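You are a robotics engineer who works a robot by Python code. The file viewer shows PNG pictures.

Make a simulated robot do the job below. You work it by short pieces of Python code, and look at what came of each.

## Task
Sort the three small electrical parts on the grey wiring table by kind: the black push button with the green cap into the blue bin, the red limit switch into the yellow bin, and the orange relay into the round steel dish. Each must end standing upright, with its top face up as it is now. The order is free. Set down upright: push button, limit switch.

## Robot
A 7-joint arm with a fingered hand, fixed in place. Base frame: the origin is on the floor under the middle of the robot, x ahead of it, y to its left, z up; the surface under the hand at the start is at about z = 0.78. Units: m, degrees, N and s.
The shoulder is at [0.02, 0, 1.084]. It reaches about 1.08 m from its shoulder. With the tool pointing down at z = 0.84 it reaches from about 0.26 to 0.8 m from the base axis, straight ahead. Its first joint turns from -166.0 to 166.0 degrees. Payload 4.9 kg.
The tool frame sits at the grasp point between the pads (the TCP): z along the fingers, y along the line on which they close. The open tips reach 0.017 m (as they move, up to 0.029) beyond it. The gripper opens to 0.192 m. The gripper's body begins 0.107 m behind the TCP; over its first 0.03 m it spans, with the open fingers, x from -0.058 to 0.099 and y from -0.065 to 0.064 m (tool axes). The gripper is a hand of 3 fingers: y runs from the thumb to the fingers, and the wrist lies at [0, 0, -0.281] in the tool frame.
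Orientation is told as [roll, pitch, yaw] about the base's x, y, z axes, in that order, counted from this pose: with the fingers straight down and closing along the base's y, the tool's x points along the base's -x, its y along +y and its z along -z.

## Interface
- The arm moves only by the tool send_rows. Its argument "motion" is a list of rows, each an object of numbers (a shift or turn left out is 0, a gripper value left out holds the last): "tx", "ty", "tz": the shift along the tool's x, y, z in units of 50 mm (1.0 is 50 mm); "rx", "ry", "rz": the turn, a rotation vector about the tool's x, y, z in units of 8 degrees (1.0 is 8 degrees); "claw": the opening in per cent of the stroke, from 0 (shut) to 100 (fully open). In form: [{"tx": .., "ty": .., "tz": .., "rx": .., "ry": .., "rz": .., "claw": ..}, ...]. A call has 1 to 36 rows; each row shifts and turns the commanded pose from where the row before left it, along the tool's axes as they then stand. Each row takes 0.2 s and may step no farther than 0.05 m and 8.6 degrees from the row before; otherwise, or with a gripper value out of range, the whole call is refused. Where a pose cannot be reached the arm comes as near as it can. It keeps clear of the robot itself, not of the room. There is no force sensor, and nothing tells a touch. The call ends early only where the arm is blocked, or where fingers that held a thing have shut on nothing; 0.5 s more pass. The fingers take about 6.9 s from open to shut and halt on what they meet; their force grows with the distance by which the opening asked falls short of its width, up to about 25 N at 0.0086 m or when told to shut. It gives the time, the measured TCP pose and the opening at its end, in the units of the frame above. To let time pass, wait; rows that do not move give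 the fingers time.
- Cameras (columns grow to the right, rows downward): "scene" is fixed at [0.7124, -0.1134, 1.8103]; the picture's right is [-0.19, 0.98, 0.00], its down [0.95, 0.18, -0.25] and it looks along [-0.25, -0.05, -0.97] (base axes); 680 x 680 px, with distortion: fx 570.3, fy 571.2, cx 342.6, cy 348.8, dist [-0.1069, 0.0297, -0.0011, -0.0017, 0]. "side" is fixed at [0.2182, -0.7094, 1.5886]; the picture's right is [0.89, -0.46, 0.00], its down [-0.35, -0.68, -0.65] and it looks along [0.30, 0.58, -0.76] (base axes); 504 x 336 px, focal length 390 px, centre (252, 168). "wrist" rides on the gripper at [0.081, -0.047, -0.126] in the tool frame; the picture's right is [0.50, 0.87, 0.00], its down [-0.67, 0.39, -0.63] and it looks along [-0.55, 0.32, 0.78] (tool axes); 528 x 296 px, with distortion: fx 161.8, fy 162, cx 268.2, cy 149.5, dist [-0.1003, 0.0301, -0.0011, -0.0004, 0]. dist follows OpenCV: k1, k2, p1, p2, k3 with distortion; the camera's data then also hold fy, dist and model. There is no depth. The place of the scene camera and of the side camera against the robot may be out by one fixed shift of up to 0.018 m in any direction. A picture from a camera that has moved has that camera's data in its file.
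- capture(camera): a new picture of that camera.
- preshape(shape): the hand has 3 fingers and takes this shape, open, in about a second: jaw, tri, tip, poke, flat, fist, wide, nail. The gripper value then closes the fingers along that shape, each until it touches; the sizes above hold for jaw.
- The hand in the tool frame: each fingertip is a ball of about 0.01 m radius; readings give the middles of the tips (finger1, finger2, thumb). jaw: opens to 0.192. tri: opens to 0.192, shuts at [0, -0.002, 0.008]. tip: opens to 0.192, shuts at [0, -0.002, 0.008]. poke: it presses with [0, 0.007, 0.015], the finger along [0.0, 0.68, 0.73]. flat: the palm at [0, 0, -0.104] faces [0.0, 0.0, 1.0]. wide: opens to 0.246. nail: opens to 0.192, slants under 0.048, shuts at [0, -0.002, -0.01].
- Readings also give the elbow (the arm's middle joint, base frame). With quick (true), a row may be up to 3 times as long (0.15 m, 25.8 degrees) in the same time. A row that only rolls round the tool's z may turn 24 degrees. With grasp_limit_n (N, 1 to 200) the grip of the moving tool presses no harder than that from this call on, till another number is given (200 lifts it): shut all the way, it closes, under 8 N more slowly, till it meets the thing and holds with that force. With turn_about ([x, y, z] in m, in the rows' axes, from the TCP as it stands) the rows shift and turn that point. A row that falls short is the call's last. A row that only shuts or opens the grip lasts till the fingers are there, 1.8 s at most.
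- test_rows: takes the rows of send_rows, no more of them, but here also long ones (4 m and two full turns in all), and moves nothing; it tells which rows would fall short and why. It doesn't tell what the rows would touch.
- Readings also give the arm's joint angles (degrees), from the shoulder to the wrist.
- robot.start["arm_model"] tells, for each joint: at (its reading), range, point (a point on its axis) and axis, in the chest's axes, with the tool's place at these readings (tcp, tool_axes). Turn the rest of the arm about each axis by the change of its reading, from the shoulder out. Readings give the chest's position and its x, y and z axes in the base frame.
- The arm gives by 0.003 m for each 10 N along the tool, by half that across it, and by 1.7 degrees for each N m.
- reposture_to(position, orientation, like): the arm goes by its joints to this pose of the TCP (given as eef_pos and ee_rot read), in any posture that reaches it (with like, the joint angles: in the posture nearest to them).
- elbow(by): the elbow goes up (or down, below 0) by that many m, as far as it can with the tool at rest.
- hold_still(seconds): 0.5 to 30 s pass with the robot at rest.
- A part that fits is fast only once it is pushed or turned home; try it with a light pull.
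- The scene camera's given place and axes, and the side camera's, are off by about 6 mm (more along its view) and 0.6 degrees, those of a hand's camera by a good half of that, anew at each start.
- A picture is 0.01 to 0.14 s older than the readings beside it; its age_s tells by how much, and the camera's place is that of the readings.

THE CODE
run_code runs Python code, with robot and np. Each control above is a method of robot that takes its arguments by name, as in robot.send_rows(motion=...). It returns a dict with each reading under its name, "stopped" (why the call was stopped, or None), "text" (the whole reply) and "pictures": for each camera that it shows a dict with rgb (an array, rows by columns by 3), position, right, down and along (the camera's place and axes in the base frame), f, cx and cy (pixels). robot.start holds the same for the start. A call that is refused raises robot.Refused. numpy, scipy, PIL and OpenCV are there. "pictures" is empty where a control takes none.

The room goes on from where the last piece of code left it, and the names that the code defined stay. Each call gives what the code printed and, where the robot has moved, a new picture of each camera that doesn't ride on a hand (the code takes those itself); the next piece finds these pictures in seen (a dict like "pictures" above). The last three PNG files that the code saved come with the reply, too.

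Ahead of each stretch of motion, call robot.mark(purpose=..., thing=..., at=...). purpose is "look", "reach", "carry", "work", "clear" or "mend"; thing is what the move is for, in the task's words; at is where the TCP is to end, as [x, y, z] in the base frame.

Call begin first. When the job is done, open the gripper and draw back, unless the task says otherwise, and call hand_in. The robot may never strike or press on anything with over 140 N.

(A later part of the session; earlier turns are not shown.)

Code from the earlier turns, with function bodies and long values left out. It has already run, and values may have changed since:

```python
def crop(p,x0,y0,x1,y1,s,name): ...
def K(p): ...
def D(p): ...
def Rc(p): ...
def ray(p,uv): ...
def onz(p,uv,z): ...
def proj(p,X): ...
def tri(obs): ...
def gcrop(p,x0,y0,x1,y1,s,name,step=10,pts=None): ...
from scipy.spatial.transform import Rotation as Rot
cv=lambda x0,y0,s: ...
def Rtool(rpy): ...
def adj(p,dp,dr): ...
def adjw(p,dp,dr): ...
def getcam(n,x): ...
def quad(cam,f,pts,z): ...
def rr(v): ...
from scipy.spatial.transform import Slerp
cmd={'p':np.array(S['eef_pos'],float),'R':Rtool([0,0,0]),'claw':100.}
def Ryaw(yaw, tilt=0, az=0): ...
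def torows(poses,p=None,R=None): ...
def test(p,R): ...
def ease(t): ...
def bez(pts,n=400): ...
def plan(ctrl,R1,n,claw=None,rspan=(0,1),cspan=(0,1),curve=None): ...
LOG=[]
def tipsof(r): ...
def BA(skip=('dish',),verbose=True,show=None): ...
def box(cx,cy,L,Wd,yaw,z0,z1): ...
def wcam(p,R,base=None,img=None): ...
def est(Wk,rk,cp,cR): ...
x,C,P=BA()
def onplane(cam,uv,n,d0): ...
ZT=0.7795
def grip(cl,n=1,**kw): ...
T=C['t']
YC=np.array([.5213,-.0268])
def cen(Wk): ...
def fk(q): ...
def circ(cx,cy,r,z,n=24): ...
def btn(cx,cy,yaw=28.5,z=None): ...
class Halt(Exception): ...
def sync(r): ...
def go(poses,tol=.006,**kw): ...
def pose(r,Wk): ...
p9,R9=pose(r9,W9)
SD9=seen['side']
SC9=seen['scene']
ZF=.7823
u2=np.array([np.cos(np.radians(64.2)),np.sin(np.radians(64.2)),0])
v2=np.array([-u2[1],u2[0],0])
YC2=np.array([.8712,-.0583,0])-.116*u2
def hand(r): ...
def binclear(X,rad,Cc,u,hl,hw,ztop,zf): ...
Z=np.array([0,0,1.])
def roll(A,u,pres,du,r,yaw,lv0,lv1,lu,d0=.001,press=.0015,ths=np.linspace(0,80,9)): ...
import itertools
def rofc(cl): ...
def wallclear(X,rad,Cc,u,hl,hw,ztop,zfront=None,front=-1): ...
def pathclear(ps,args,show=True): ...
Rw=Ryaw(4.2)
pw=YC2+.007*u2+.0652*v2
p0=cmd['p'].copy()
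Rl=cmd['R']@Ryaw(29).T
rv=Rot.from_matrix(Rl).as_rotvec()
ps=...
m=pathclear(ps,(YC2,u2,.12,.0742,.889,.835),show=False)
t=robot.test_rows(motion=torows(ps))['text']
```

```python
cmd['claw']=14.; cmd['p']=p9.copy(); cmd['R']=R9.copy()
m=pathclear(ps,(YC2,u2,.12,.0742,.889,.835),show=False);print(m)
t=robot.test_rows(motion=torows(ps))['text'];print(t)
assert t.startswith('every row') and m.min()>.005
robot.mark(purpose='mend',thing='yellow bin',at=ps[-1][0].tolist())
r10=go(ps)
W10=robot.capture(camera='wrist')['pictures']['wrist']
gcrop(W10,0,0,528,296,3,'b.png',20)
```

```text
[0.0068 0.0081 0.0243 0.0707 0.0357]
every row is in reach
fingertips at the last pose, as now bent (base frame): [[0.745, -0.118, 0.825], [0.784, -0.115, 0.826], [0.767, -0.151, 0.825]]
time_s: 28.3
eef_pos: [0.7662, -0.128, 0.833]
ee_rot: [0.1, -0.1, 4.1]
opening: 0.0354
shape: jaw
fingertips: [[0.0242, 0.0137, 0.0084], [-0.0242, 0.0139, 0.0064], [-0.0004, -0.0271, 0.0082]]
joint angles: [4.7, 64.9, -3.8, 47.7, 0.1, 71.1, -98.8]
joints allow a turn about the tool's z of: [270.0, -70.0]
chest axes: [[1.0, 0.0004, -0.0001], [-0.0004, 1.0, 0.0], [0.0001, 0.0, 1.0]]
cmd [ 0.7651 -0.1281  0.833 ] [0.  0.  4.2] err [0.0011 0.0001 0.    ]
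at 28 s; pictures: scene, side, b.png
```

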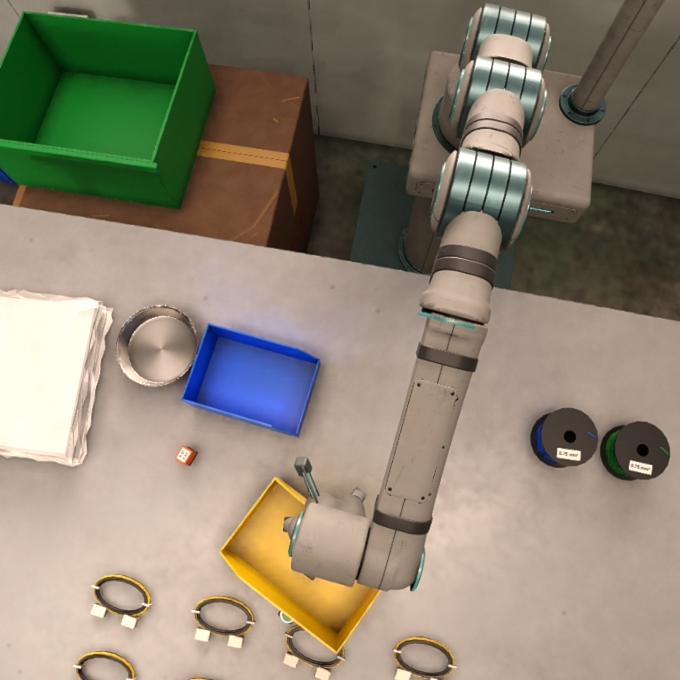

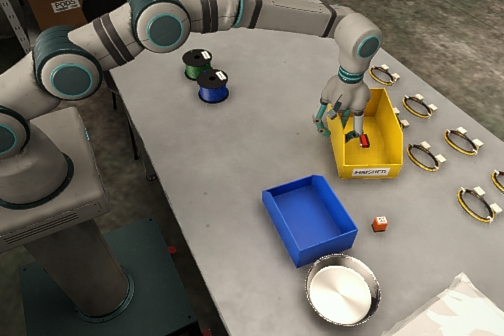

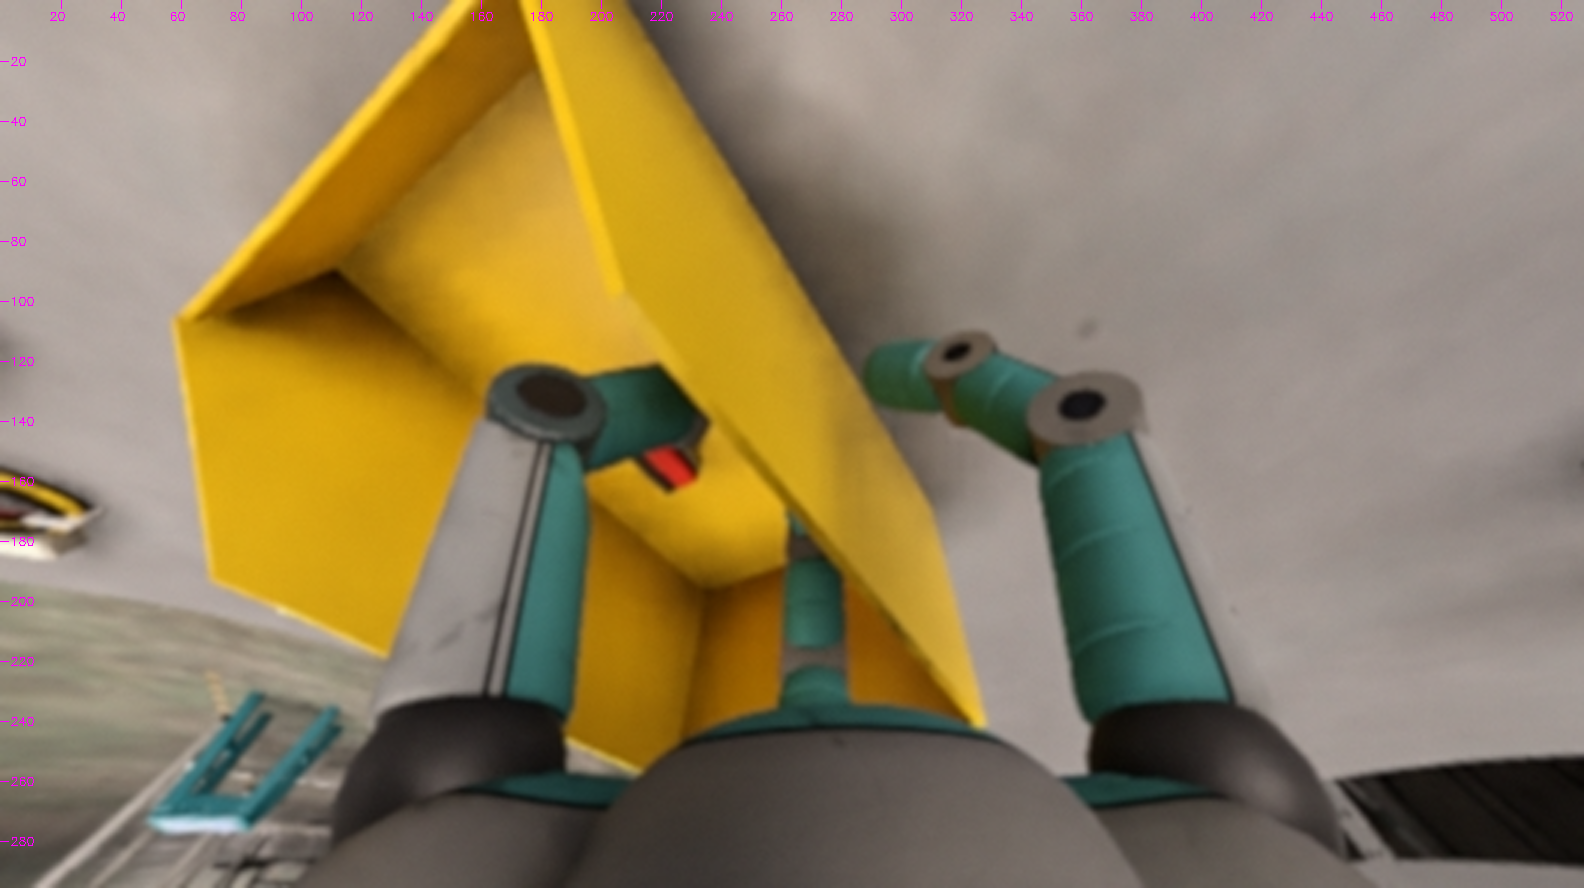

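```python
p0=cmd['p'].copy(); e=p0+.338*v2-.004*u2
ps=plan([p0+.25*v2+.001*u2,e],Ryaw(2.2),21,rspan=(.55,1))
t=robot.test_rows(motion=torows(ps))['text'];print(t)
assert t.startswith('every row')
robot.mark(purpose='mend',thing='yellow bin',at=e.tolist())
r11=go(ps)
W11=robot.capture(camera='wrist')['pictures']['wrist']
gcrop(W11,0,0,528,296,3,'b.png',20)
```

```text
every row is in reach
fingertips at the last pose, as now bent (base frame): [[0.435, 0.028, 0.826], [0.483, 0.03, 0.827], [0.46, -0.013, 0.826]]
time_s: 33.0
eef_pos: [0.4592, 0.0146, 0.8332]
ee_rot: [-0.3, 0.2, 2.5]
opening: 0.0369
shape: jaw
fingertips: [[0.0242, 0.0137, 0.0084], [-0.0237, 0.0137, 0.0077], [-0.0004, -0.0271, 0.0082]]
joint angles: [-11.0, 8.7, 14.7, 116.9, -0.3, 39.9, -81.1]
joints allow a turn about the tool's z of: [250.0, -90.0]
chest axes: [[1.0, 0.0004, 0.0], [-0.0004, 1.0, 0.0], [0.0, 0.0, 1.0]]
cmd [0.459  0.0154 0.833 ] [0.  0.  2.2] err [ 0.0002 -0.0008  0.0002]
at 33 s; pictures: scene, side, b.png
```

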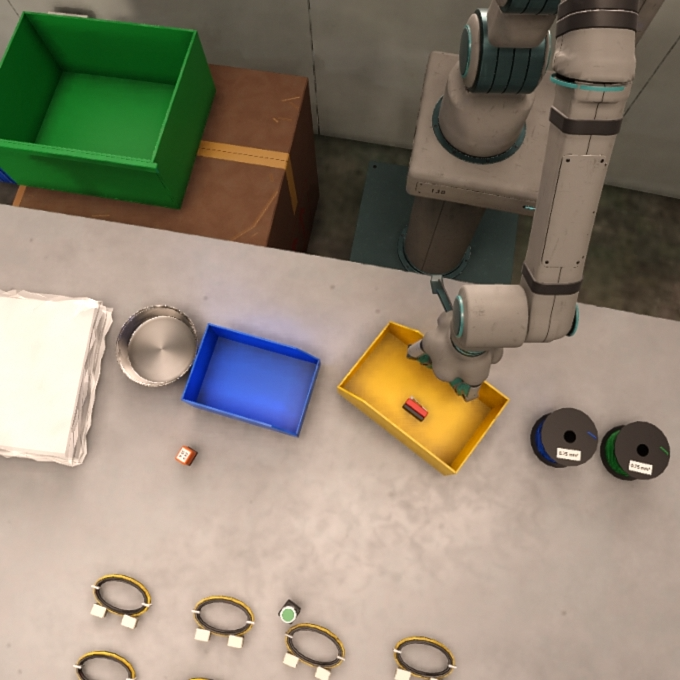

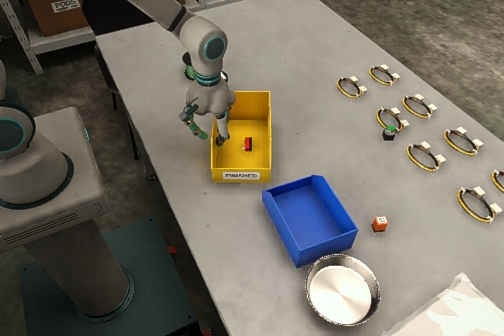

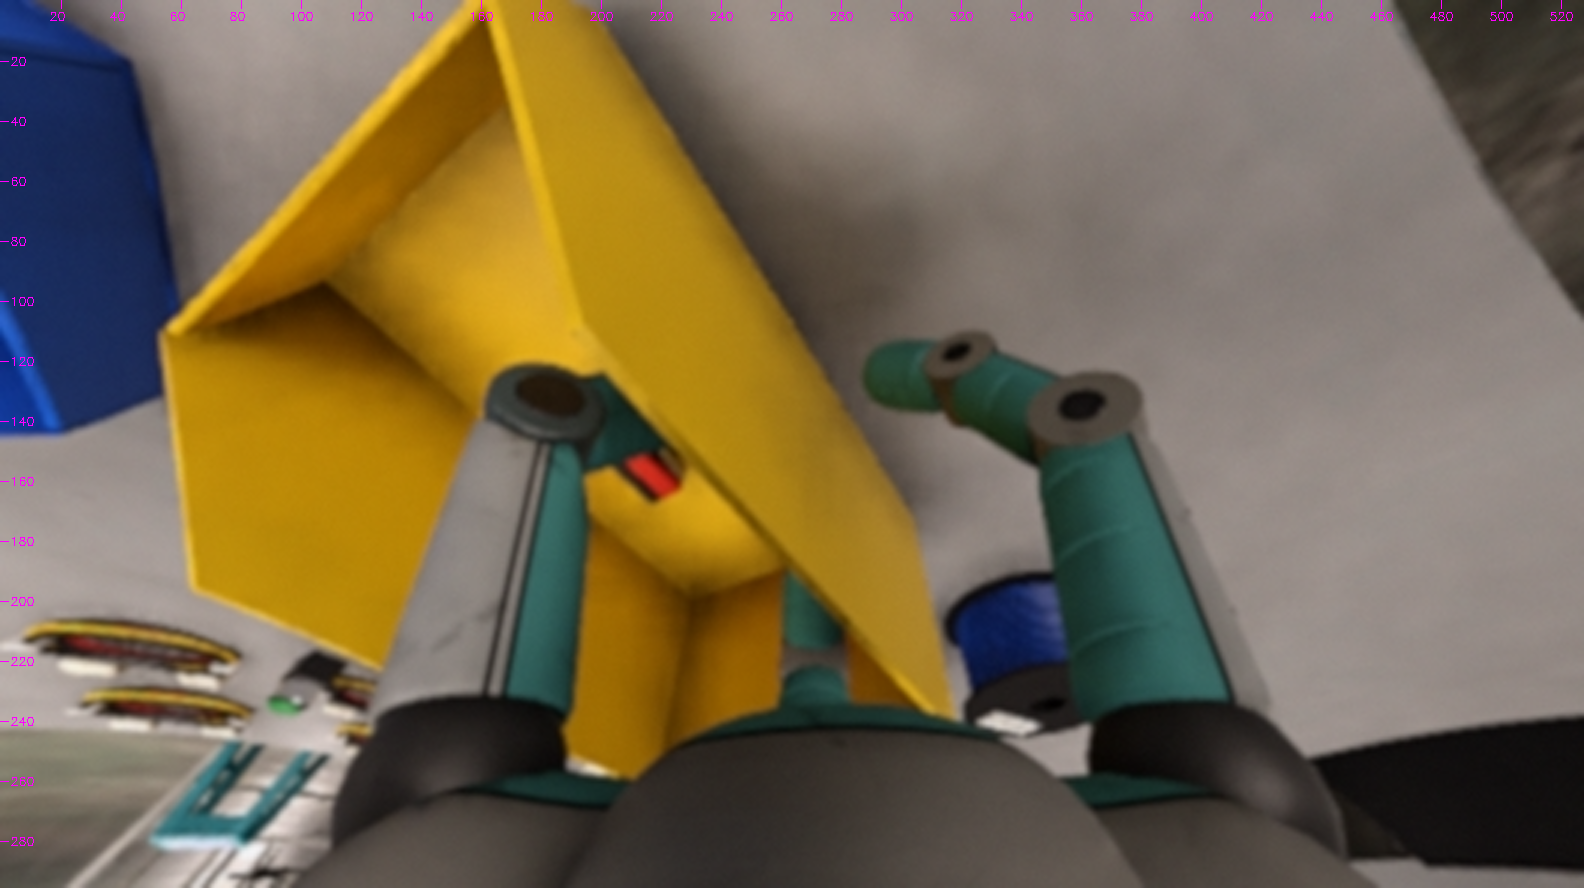

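```python
SC11=seen['scene'];SD11=seen['side']
p11,R11=pose(r11,W11); w11=wcam(p11,R11,base=C['t'])
gcrop(SC11,330,310,520,490,6,'a.png',10,pts=proj(C['sc'],[P[k] for k in('Y1','Y2','Y3','Y4','Y3b')]))
gcrop(SC11,396,390,434,428,24,'b.png',5)
gcrop(SC11,235,585,325,665,12,'c.png',5)
quad(w11,lambda u,v:(u,v),[(108.3,93),(231,198)],ZF)
quad(w11,lambda u,v:(u,v),[(204,154.5),(217.5,167.3),(226,162)],ZF+.0147)
```

```text
pose [0.4594 0.015  0.8329] spread [-0.      0.0003 -0.0005] [0.0002 0.0001 0.0002]
 centre [ 0.5856 -0.0588  0.7823]
   [ 0.5326 -0.161   0.7823] 0.2304 62.6
   [0.6386 0.0435 0.7823] 0.2304 -117.4
 centre [ 0.5492 -0.0159  0.797 ]
   [ 0.5461 -0.034   0.797 ] 0.0273 62.2
   [ 0.5588 -0.0099  0.797 ] 0.0174 159.4
   [ 0.5426 -0.0038  0.797 ] 0.0304 -83.3
at 33 s; pictures: a.png, b.png, c.png
```

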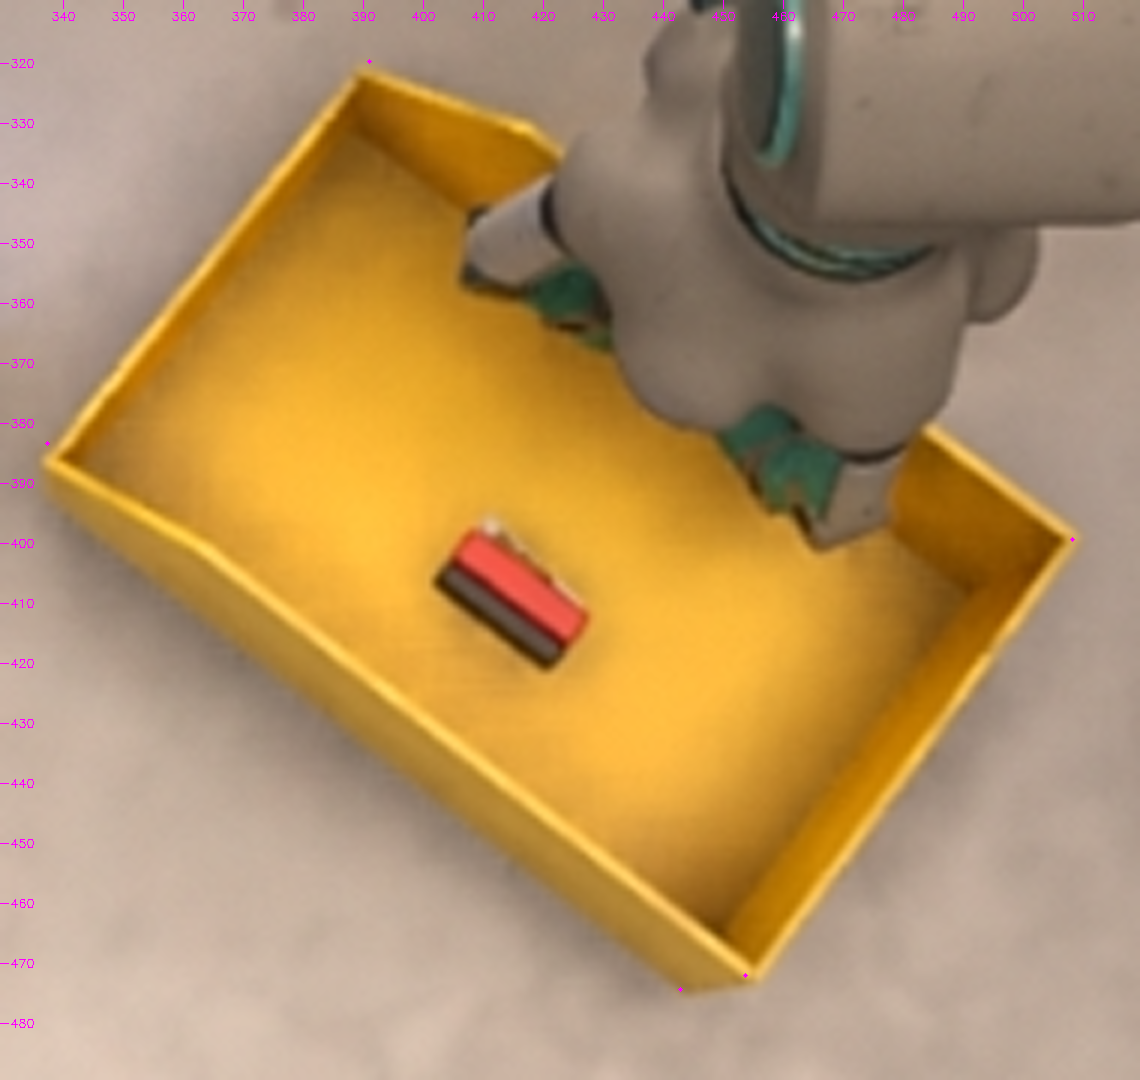

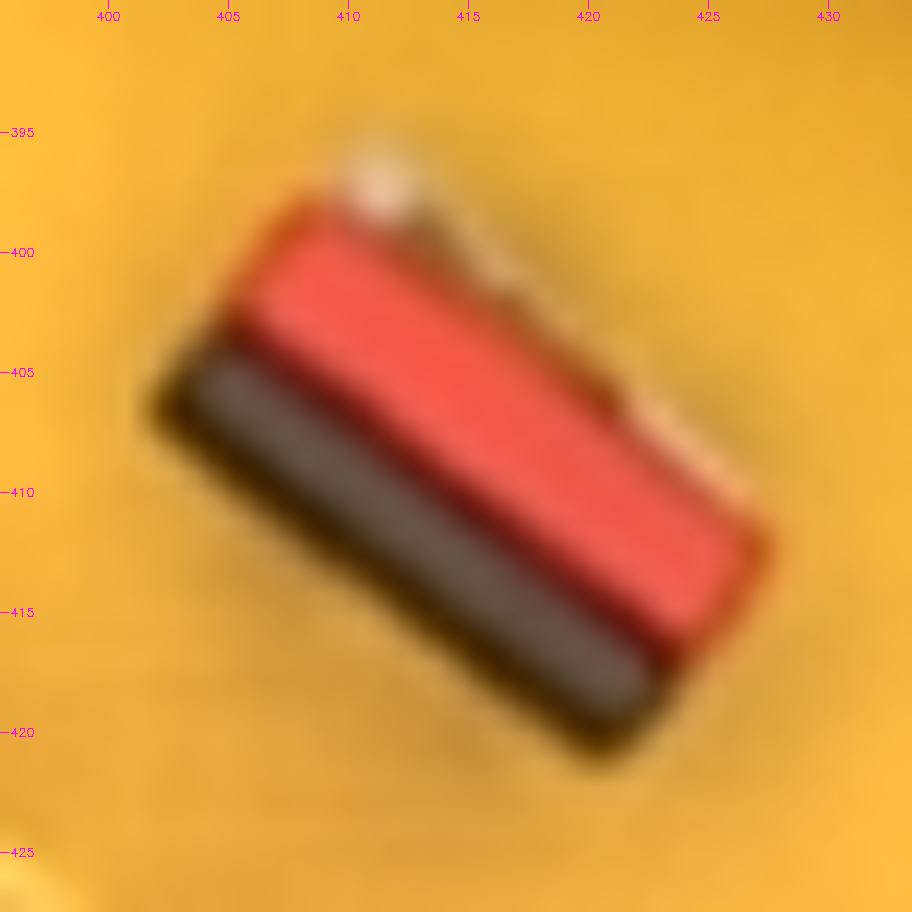

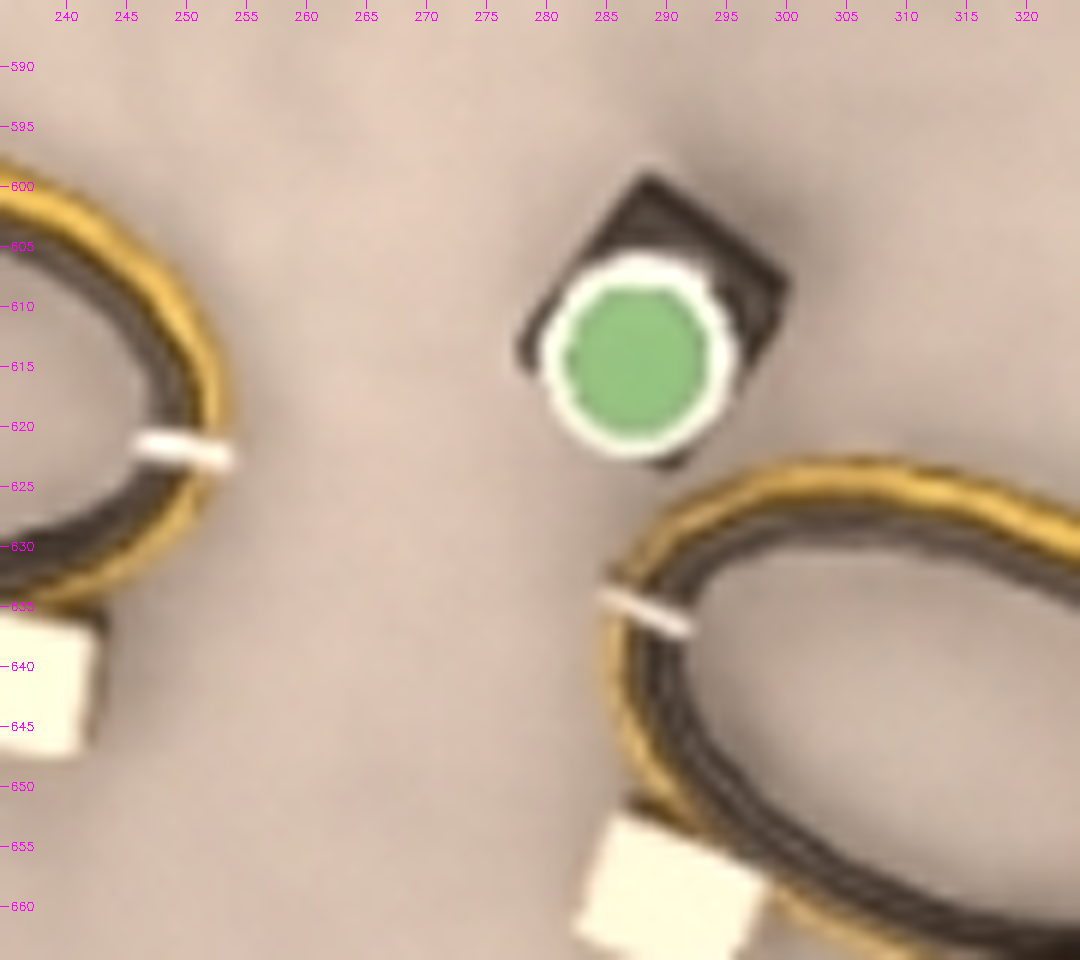

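```python
u2=np.array([np.cos(np.radians(62.4)),np.sin(np.radians(62.4)),0]);v2=np.array([-u2[1],u2[0],0])
YC2=np.array([.5856,-.0588,0])+.0702*v2;print(YC2)
Q=quad(C['sc'],lambda u,v:(u,v),[(402.3,405.6),(408.8,396.8),(428,412),(421.4,420.7)],ZF+.0147)
print((Q-YC2)@u2,(Q-YC2)@v2,(np.array([.5588,-.0099,0])-YC2)@np.c_[u2,v2])
A=YC2+.0085*u2-.0245*v2+Z*ZF
res=[]
for pres,sg in(('th',1),('f2',-1)):
  for r,yaw,lv0,dl,lu,du in itertools.product((.028,),(2.4,7),(0,2,4),(4,6,8,10),(0,3,6),(.002,)):
    _,cl=roll(A,u2,pres,sg*du,r,yaw,lv0,lv0+dl,sg*lu)
    res.append((round(cl[:5].min(),4),pres,r,yaw,lv0,dl,lu,du,np.round(cl*1000,1)))
res.sort(key=lambda z:-z[0])
for pres in('th','f2'):
  for z in [z for z in res if z[1]==pres][:8]: print(z)
```

```text
[ 0.5234 -0.0263  0.    ]
 centre [ 0.5411 -0.025   0.797 ]
   [ 0.5397 -0.0482  0.797 ] 0.0196 153.4
   [ 0.5221 -0.0394  0.797 ] 0.0429 61.5
   [ 0.5426 -0.0017  0.797 ] 0.0195 -27.7
   [ 0.5599 -0.0108  0.797 ] 0.0425 -118.4
[-0.0119 -0.0122  0.0307  0.0306] [-0.0246 -0.005  -0.0057 -0.0252] [ 0.0309 -0.0238]
(np.float64(0.0036), 'th', 0.028, 2.4, 0, 10, 6, 0.002, array([  4.9,   5.2,  19.6,   3.6,   4.8, 275.5]))
(np.float64(0.0033), 'th', 0.028, 2.4, 2, 8, 6, 0.002, array([  4.9,   3.3,  19.6,   3.6,   4.8, 284.6]))
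(np.float64(0.0031), 'th', 0.028, 2.4, 0, 8, 3, 0.002, array([  3.1,   5.2,  16.3,   3.8,   4.8, 269. ]))
(np.float64(0.0031), 'th', 0.028, 2.4, 2, 6, 3, 0.002, array([  3.1,   3.3,  16.3,   3.8,   4.6, 278. ]))
(np.float64(0.0029), 'th', 0.028, 2.4, 0, 8, 6, 0.002, array([  2.9,   5.2,  19.6,   5.1,   4.8, 275.5]))
(np.float64(0.0029), 'th', 0.028, 2.4, 2, 6, 6, 0.002, array([  2.9,   3.3,  19.6,   5.1,   4.8, 284.6]))
(np.float64(0.0026), 'th', 0.028, 2.4, 0, 8, 0, 0.002, array([  3.2,   5.2,  13.2,   2.6,   4.5, 262.1]))
(np.float64(0.0026), 'th', 0.028, 2.4, 2, 6, 0, 0.002, array([  3.2,   3.3,  13.2,   2.6,   4.3, 271. ]))
(np.float64(0.0037), 'f2', 0.028, 2.4, 0, 8, 6, 0.002, array([  3.7,   5.2,  59.8,   5.1,   4.8, 272. ]))
(np.float64(0.0036), 'f2', 0.028, 2.4, 0, 10, 6, 0.002, array([  5.7,   5.2,  59.8,   3.6,   4.8, 272. ]))
(np.float64(0.0035), 'f2', 0.028, 2.4, 0, 8, 3, 0.002, array([  3.5,   5.2,  62.7,   3.8,   4.8, 278.4]))
(np.float64(0.0033), 'f2', 0.028, 2.4, 2, 6, 3, 0.002, array([  3.5,   3.3,  62.7,   3.8,   4.6, 287.6]))
(np.float64(0.0033), 'f2', 0.028, 2.4, 2, 6, 6, 0.002, array([  3.7,   3.3,  59.8,   5.1,   4.8, 281.1]))
(np.float64(0.0033), 'f2', 0.028, 2.4, 2, 8, 6, 0.002, array([  5.7,   3.3,  59.8,   3.6,   4.8, 281.1]))
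(np.float64(0.0026), 'f2', 0.028, 2.4, 0, 8, 0, 0.002, array([  3.2,   5.2,  65.7,   2.6,   4.5, 284.4]))
(np.float64(0.0026), 'f2', 0.028, 2.4, 2, 6, 0, 0.002, array([  3.2,   3.3,  65.7,   2.6,   4.3, 293.7]))
at 33 s; pictures: none, as the robot has not moved
```

```python
RP,cl=roll(A,u2,'th',.002,.0278,2.4,0,9,4);print(cl)
h0=RP[0][0]+Z*.0065; Rr=RP[0][1]; p0=cmd['p'].copy()
ps=plan([p0-.012*v2+Z*.01,p0-.004*v2+Z*.13,p0-.008*v2+Z*.13,np.r_[h0[:2],.95],np.r_[h0[:2],.95],np.r_[h0[:2],.90],h0],Rr,17,rspan=(.35,.65))
m=pathclear(ps,(YC2,u2,.12,.0738,.889,.835));print(m)
t=robot.test_rows(motion=torows(ps+RP))['text'];print(t)
assert t.startswith('every row')
```

```text
[0.004  0.0055 0.0177 0.0036 0.0044 0.2712]
[0.4602 0.0148 0.8349] [102.  -2.  43.  71.  36.]
[0.462  0.0139 0.8416] [100.   0.  43.  73.  39.]
[0.4635 0.0132 0.8529] [99.  2. 43. 77. 47.]
[0.465  0.0126 0.8683] [99.  4. 46. 84. 59.]
[0.4671 0.0121 0.8871] [101.   5.  52.  93.  76.]
[0.4712 0.0113 0.9085] [105.   8.  62. 102.  95.]
[0.4808 0.0098 0.9302] [106.  13.  71. 114. 117.]
[0.5008 0.0067 0.9444] [ 93.  27.  77. 130. 136.]
[0.5252 0.0029 0.9406] [ 70.  38.  69. 141. 142.]
[0.5406 0.0005 0.9214] [ 48.  41.  55. 136. 123.]
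[ 0.5458 -0.0004  0.8981] [ 36.  34.  45. 126.  99.]
[ 0.5472 -0.0006  0.8764] [ 27.  23.  35. 113.  77.]
[ 0.5476 -0.0006  0.8574] [ 20.  12.  26. 102.  58.]
[ 0.5476 -0.0006  0.842 ] [17.  5. 20. 93. 43.]
[ 0.5476 -0.0006  0.8305] [17.  5. 20. 88. 32.]
[ 0.5476 -0.0006  0.8235] [17.  5. 20. 86. 25.]
[ 0.5476 -0.0006  0.8212] [17.  5. 20. 85. 22.]
[ 0.0169 -0.0015  0.0199  0.071   0.0222]
every row is in reach
fingertips at the last pose, as now bent (base frame): [[0.544, 0.003, 0.796], [0.591, 0.005, 0.804], [0.569, -0.038, 0.801]]
at 33 s; pictures: scene, side
```

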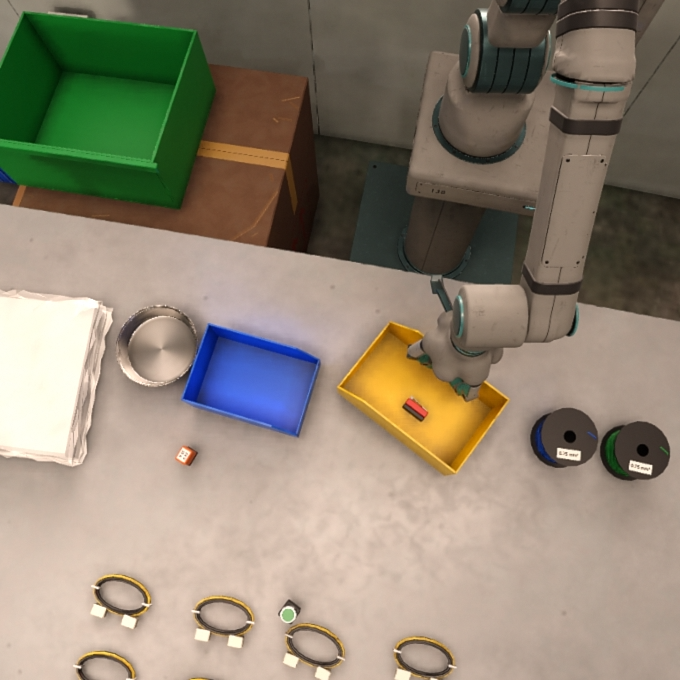

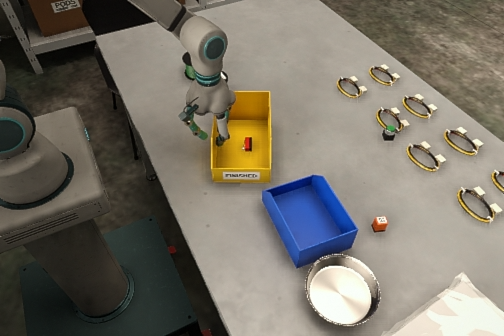

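```python
ex=[.003,.0045,.004,.003,.002]
ps=[(q-(ex[i] if i<len(ex) else 0)*v2,Q_,c_) for i,(q,Q_,c_) in enumerate(ps)]
robot.mark(purpose='mend',thing='red limit switch',at=h0.tolist())
r12=go(ps)
W12=robot.capture(camera='wrist')['pictures']['wrist']
p12,R12=pose(r12,W12); w12=wcam(p12,R12,base=C['t'])
def swbox(A,u,th):
    v=np.array([-u[1],u[0],0]);t=np.radians(th);ex=v*np.cos(t)+Z*np.sin(t);ez=-v*np.sin(t)+Z*np.cos(t)
    return np.array([A+i*.021*u+j*ex+k*ez for i in(-1,1) for j in(0,.019) for k in(0,.0147)])
gcrop(W12,200,85,320,180,10,'a.png',5,pts=np.r_[proj(w12,swbox(A,u2,0)),proj(T,r12['fingertips'])])
gcrop(W12,0,0,528,296,3,'b.png',20)
SDx=robot.capture(camera='side')['pictures']['side']
gcrop(SDx,215,105,285,170,14,'c.png',5,pts=np.r_[proj(C['sd'],swbox(A,u2,0)),proj(C['sd'],tipsof(r12))])
```

```text
time_s: 36.6
eef_pos: [0.5478, -0.0007, 0.8206]
ee_rot: [3.3, -1.7, 2.4]
opening: 0.0369
shape: jaw
fingertips: [[0.0242, 0.0137, 0.0084], [-0.0237, 0.0137, 0.0077], [0.0005, -0.0273, 0.007]]
joint angles: [-5.6, 24.1, 6.9, 105.5, 4.9, 41.7, -90.4]
joints allow a turn about the tool's z of: [260.0, -80.0]
chest axes: [[1.0, 0.0004, -0.0001], [-0.0004, 1.0, 0.0], [0.0001, 0.0, 1.0]]
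cmd [ 0.5476 -0.0006  0.8212] [ 3.4655 -1.9988  2.3395] err [ 0.0002 -0.0001 -0.0006]
pose [ 0.5477 -0.0004  0.8202] spread [ 0.0002  0.0004 -0.0008] [-0.0003 -0.0001  0.0004]
at 37 s; pictures: scene, side, a.png, b.png, c.png
```

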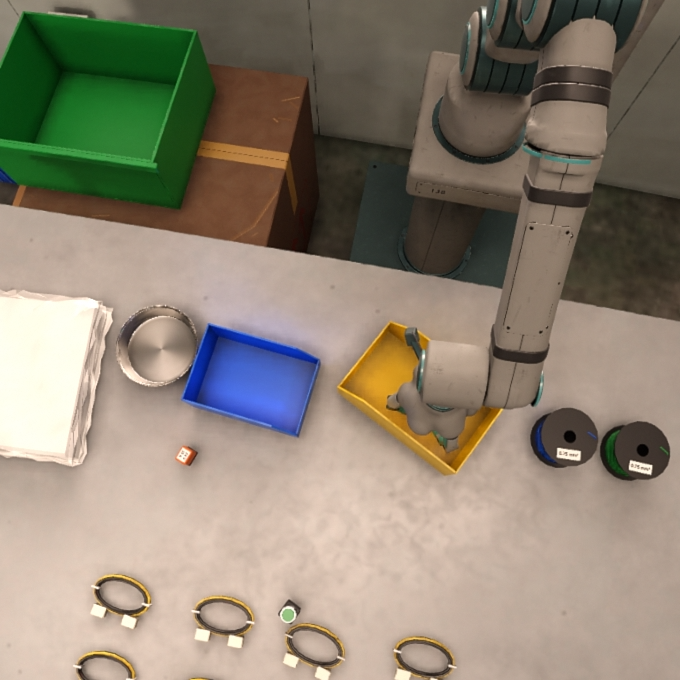

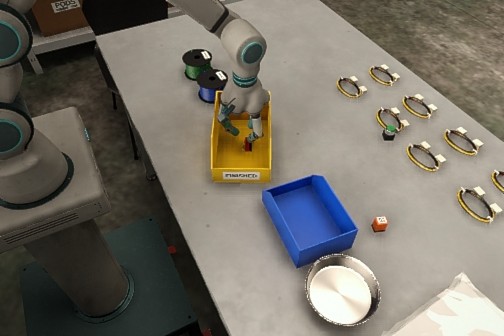

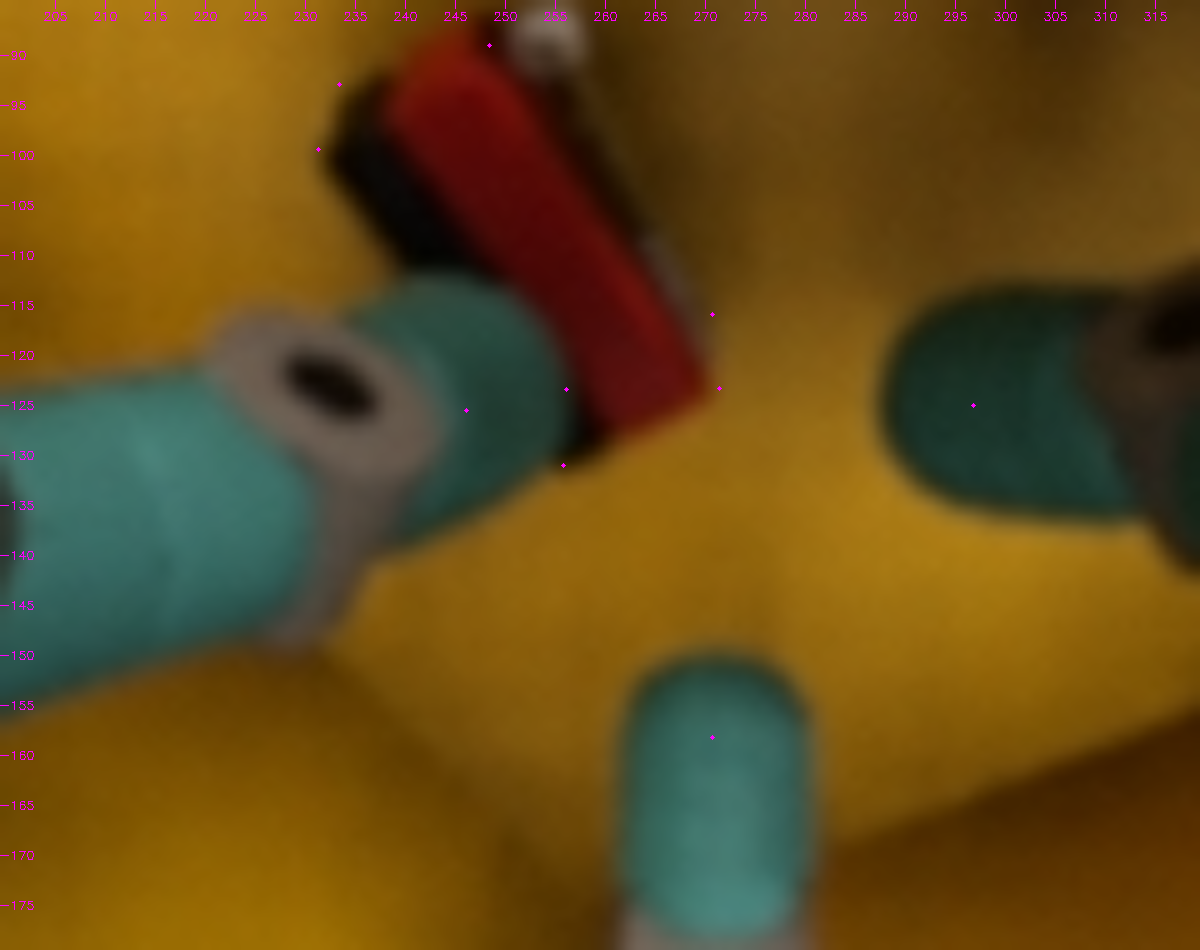

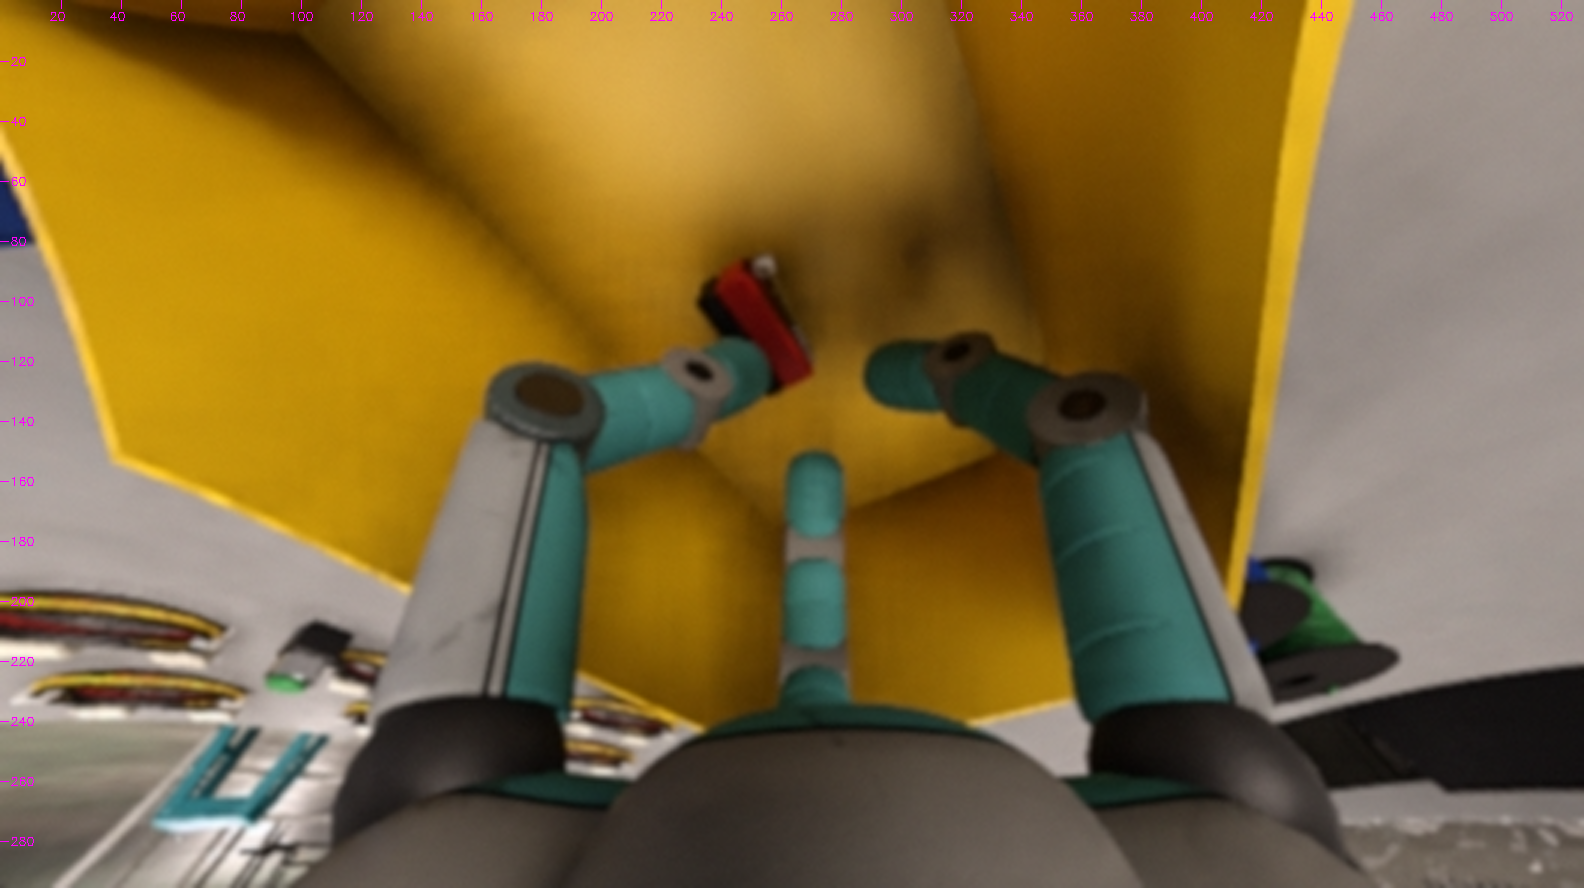

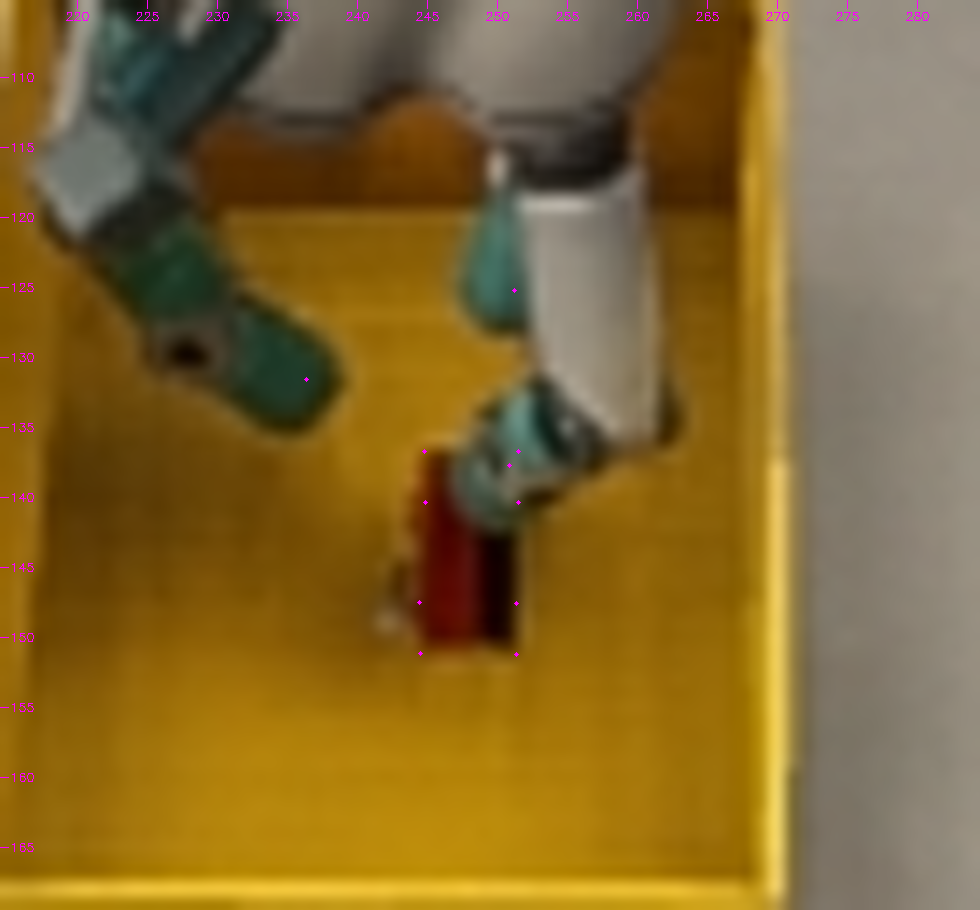

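```python
corr=-.0007*v2+Z*.0005
RQ=[(q+corr,Q_,None) for q,Q_,_ in RP]
robot.mark(purpose='mend',thing='red limit switch',at=RQ[-1][0].tolist())
r13=go([(RQ[0][0]+Z*.003,RQ[0][1],None)]+RQ[:5])
W13=robot.capture(camera='wrist')['pictures']['wrist']
p13,R13=pose(r13,W13); w13=wcam(p13,R13,base=C['t'])
gcrop(W13,200,80,320,175,10,'a.png',5,pts=np.r_[proj(w13,swbox(A,u2,40)),proj(T,r13['fingertips'])])
SDx=robot.capture(camera='side')['pictures']['side']
gcrop(SDx,215,105,285,170,14,'c.png',5,pts=np.r_[proj(C['sd'],swbox(A,u2,40)),proj(C['sd'],tipsof(r13))])
```

```text
time_s: 38.3
eef_pos: [0.5591, -0.0032, 0.8204]
ee_rot: [1.0, -5.8, 2.3]
opening: 0.0351
shape: jaw
fingertips: [[0.0242, 0.0137, 0.0084], [-0.0237, 0.0137, 0.0077], [0.0002, -0.0265, 0.0075]]
joint angles: [-6.5, 22.6, 7.9, 107.6, 1.0, 35.9, -86.6]
joints allow a turn about the tool's z of: [260.0, -80.0]
chest axes: [[1.0, 0.0004, 0.0001], [-0.0004, 1.0, -0.0001], [-0.0001, 0.0001, 1.0]]
cmd [ 0.5563 -0.0051  0.8136] [ 1.2184 -5.8967  2.3372] err [0.0028 0.0019 0.0068]
Traceback (most recent call last):
  File "code38", line 5, in <module>
    r13=go([(RQ[0][0]+Z*.003,RQ[0][1],None)]+RQ[:5])
  File "code25", line 14, in go
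    if np.linalg.norm(err)>tol: raise Halt('off by %s'%err)
                                ^^^^^^^^^^^^^^^^^^^^^^^^^^^
Halt: off by [0.0028 0.0019 0.0068]
at 38 s; pictures: scene, side
```

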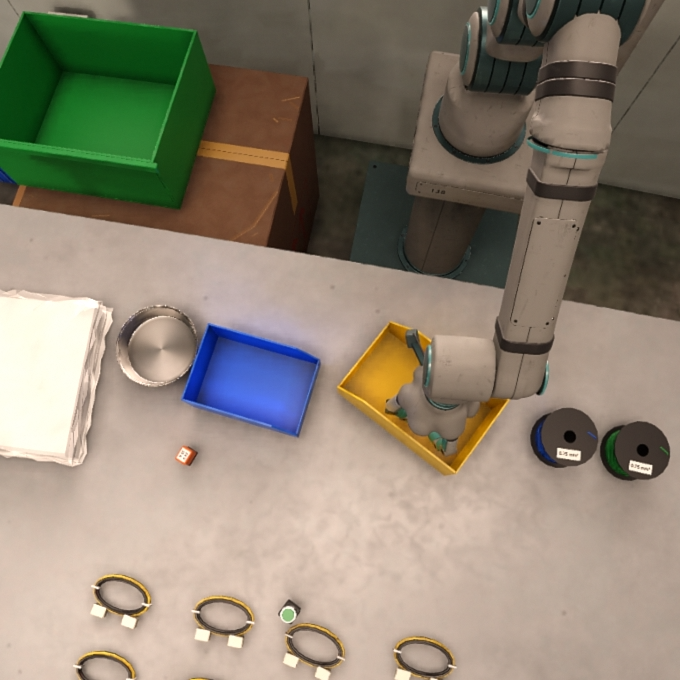

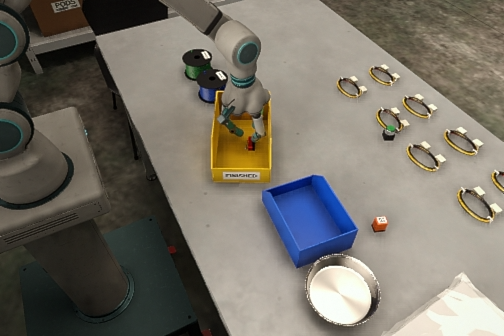

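```python
r13=LOG[-1]
W13=robot.capture(camera='wrist')['pictures']['wrist']
p13,R13=pose(r13,W13); w13=wcam(p13,R13,base=C['t'])
gcrop(W13,200,70,320,165,10,'a.png',5,pts=np.r_[proj(w13,swbox(A,u2,40)),proj(T,r13['fingertips'])])
gcrop(W13,0,0,528,296,3,'b.png',20)
SDx=robot.capture(camera='side')['pictures']['side']
gcrop(SDx,215,105,285,170,14,'c.png',5,pts=np.r_[proj(C['sd'],swbox(A,u2,40)),proj(C['sd'],tipsof(r13))])
print((p13+np.array(r13['fingertips'])@R13.T-A)@np.c_[u2,v2,Z])
```

```text
pose [ 0.5586 -0.0032  0.8194] spread [-0.0007  0.0012 -0.0006] [ 0.0002 -0.0011 -0.0004]
[[ 0.0287  0.0311  0.0265]
 [ 0.0524 -0.0102  0.0321]
 [ 0.0057 -0.0097  0.0292]]
at 38 s; pictures: a.png, b.png, c.png
```

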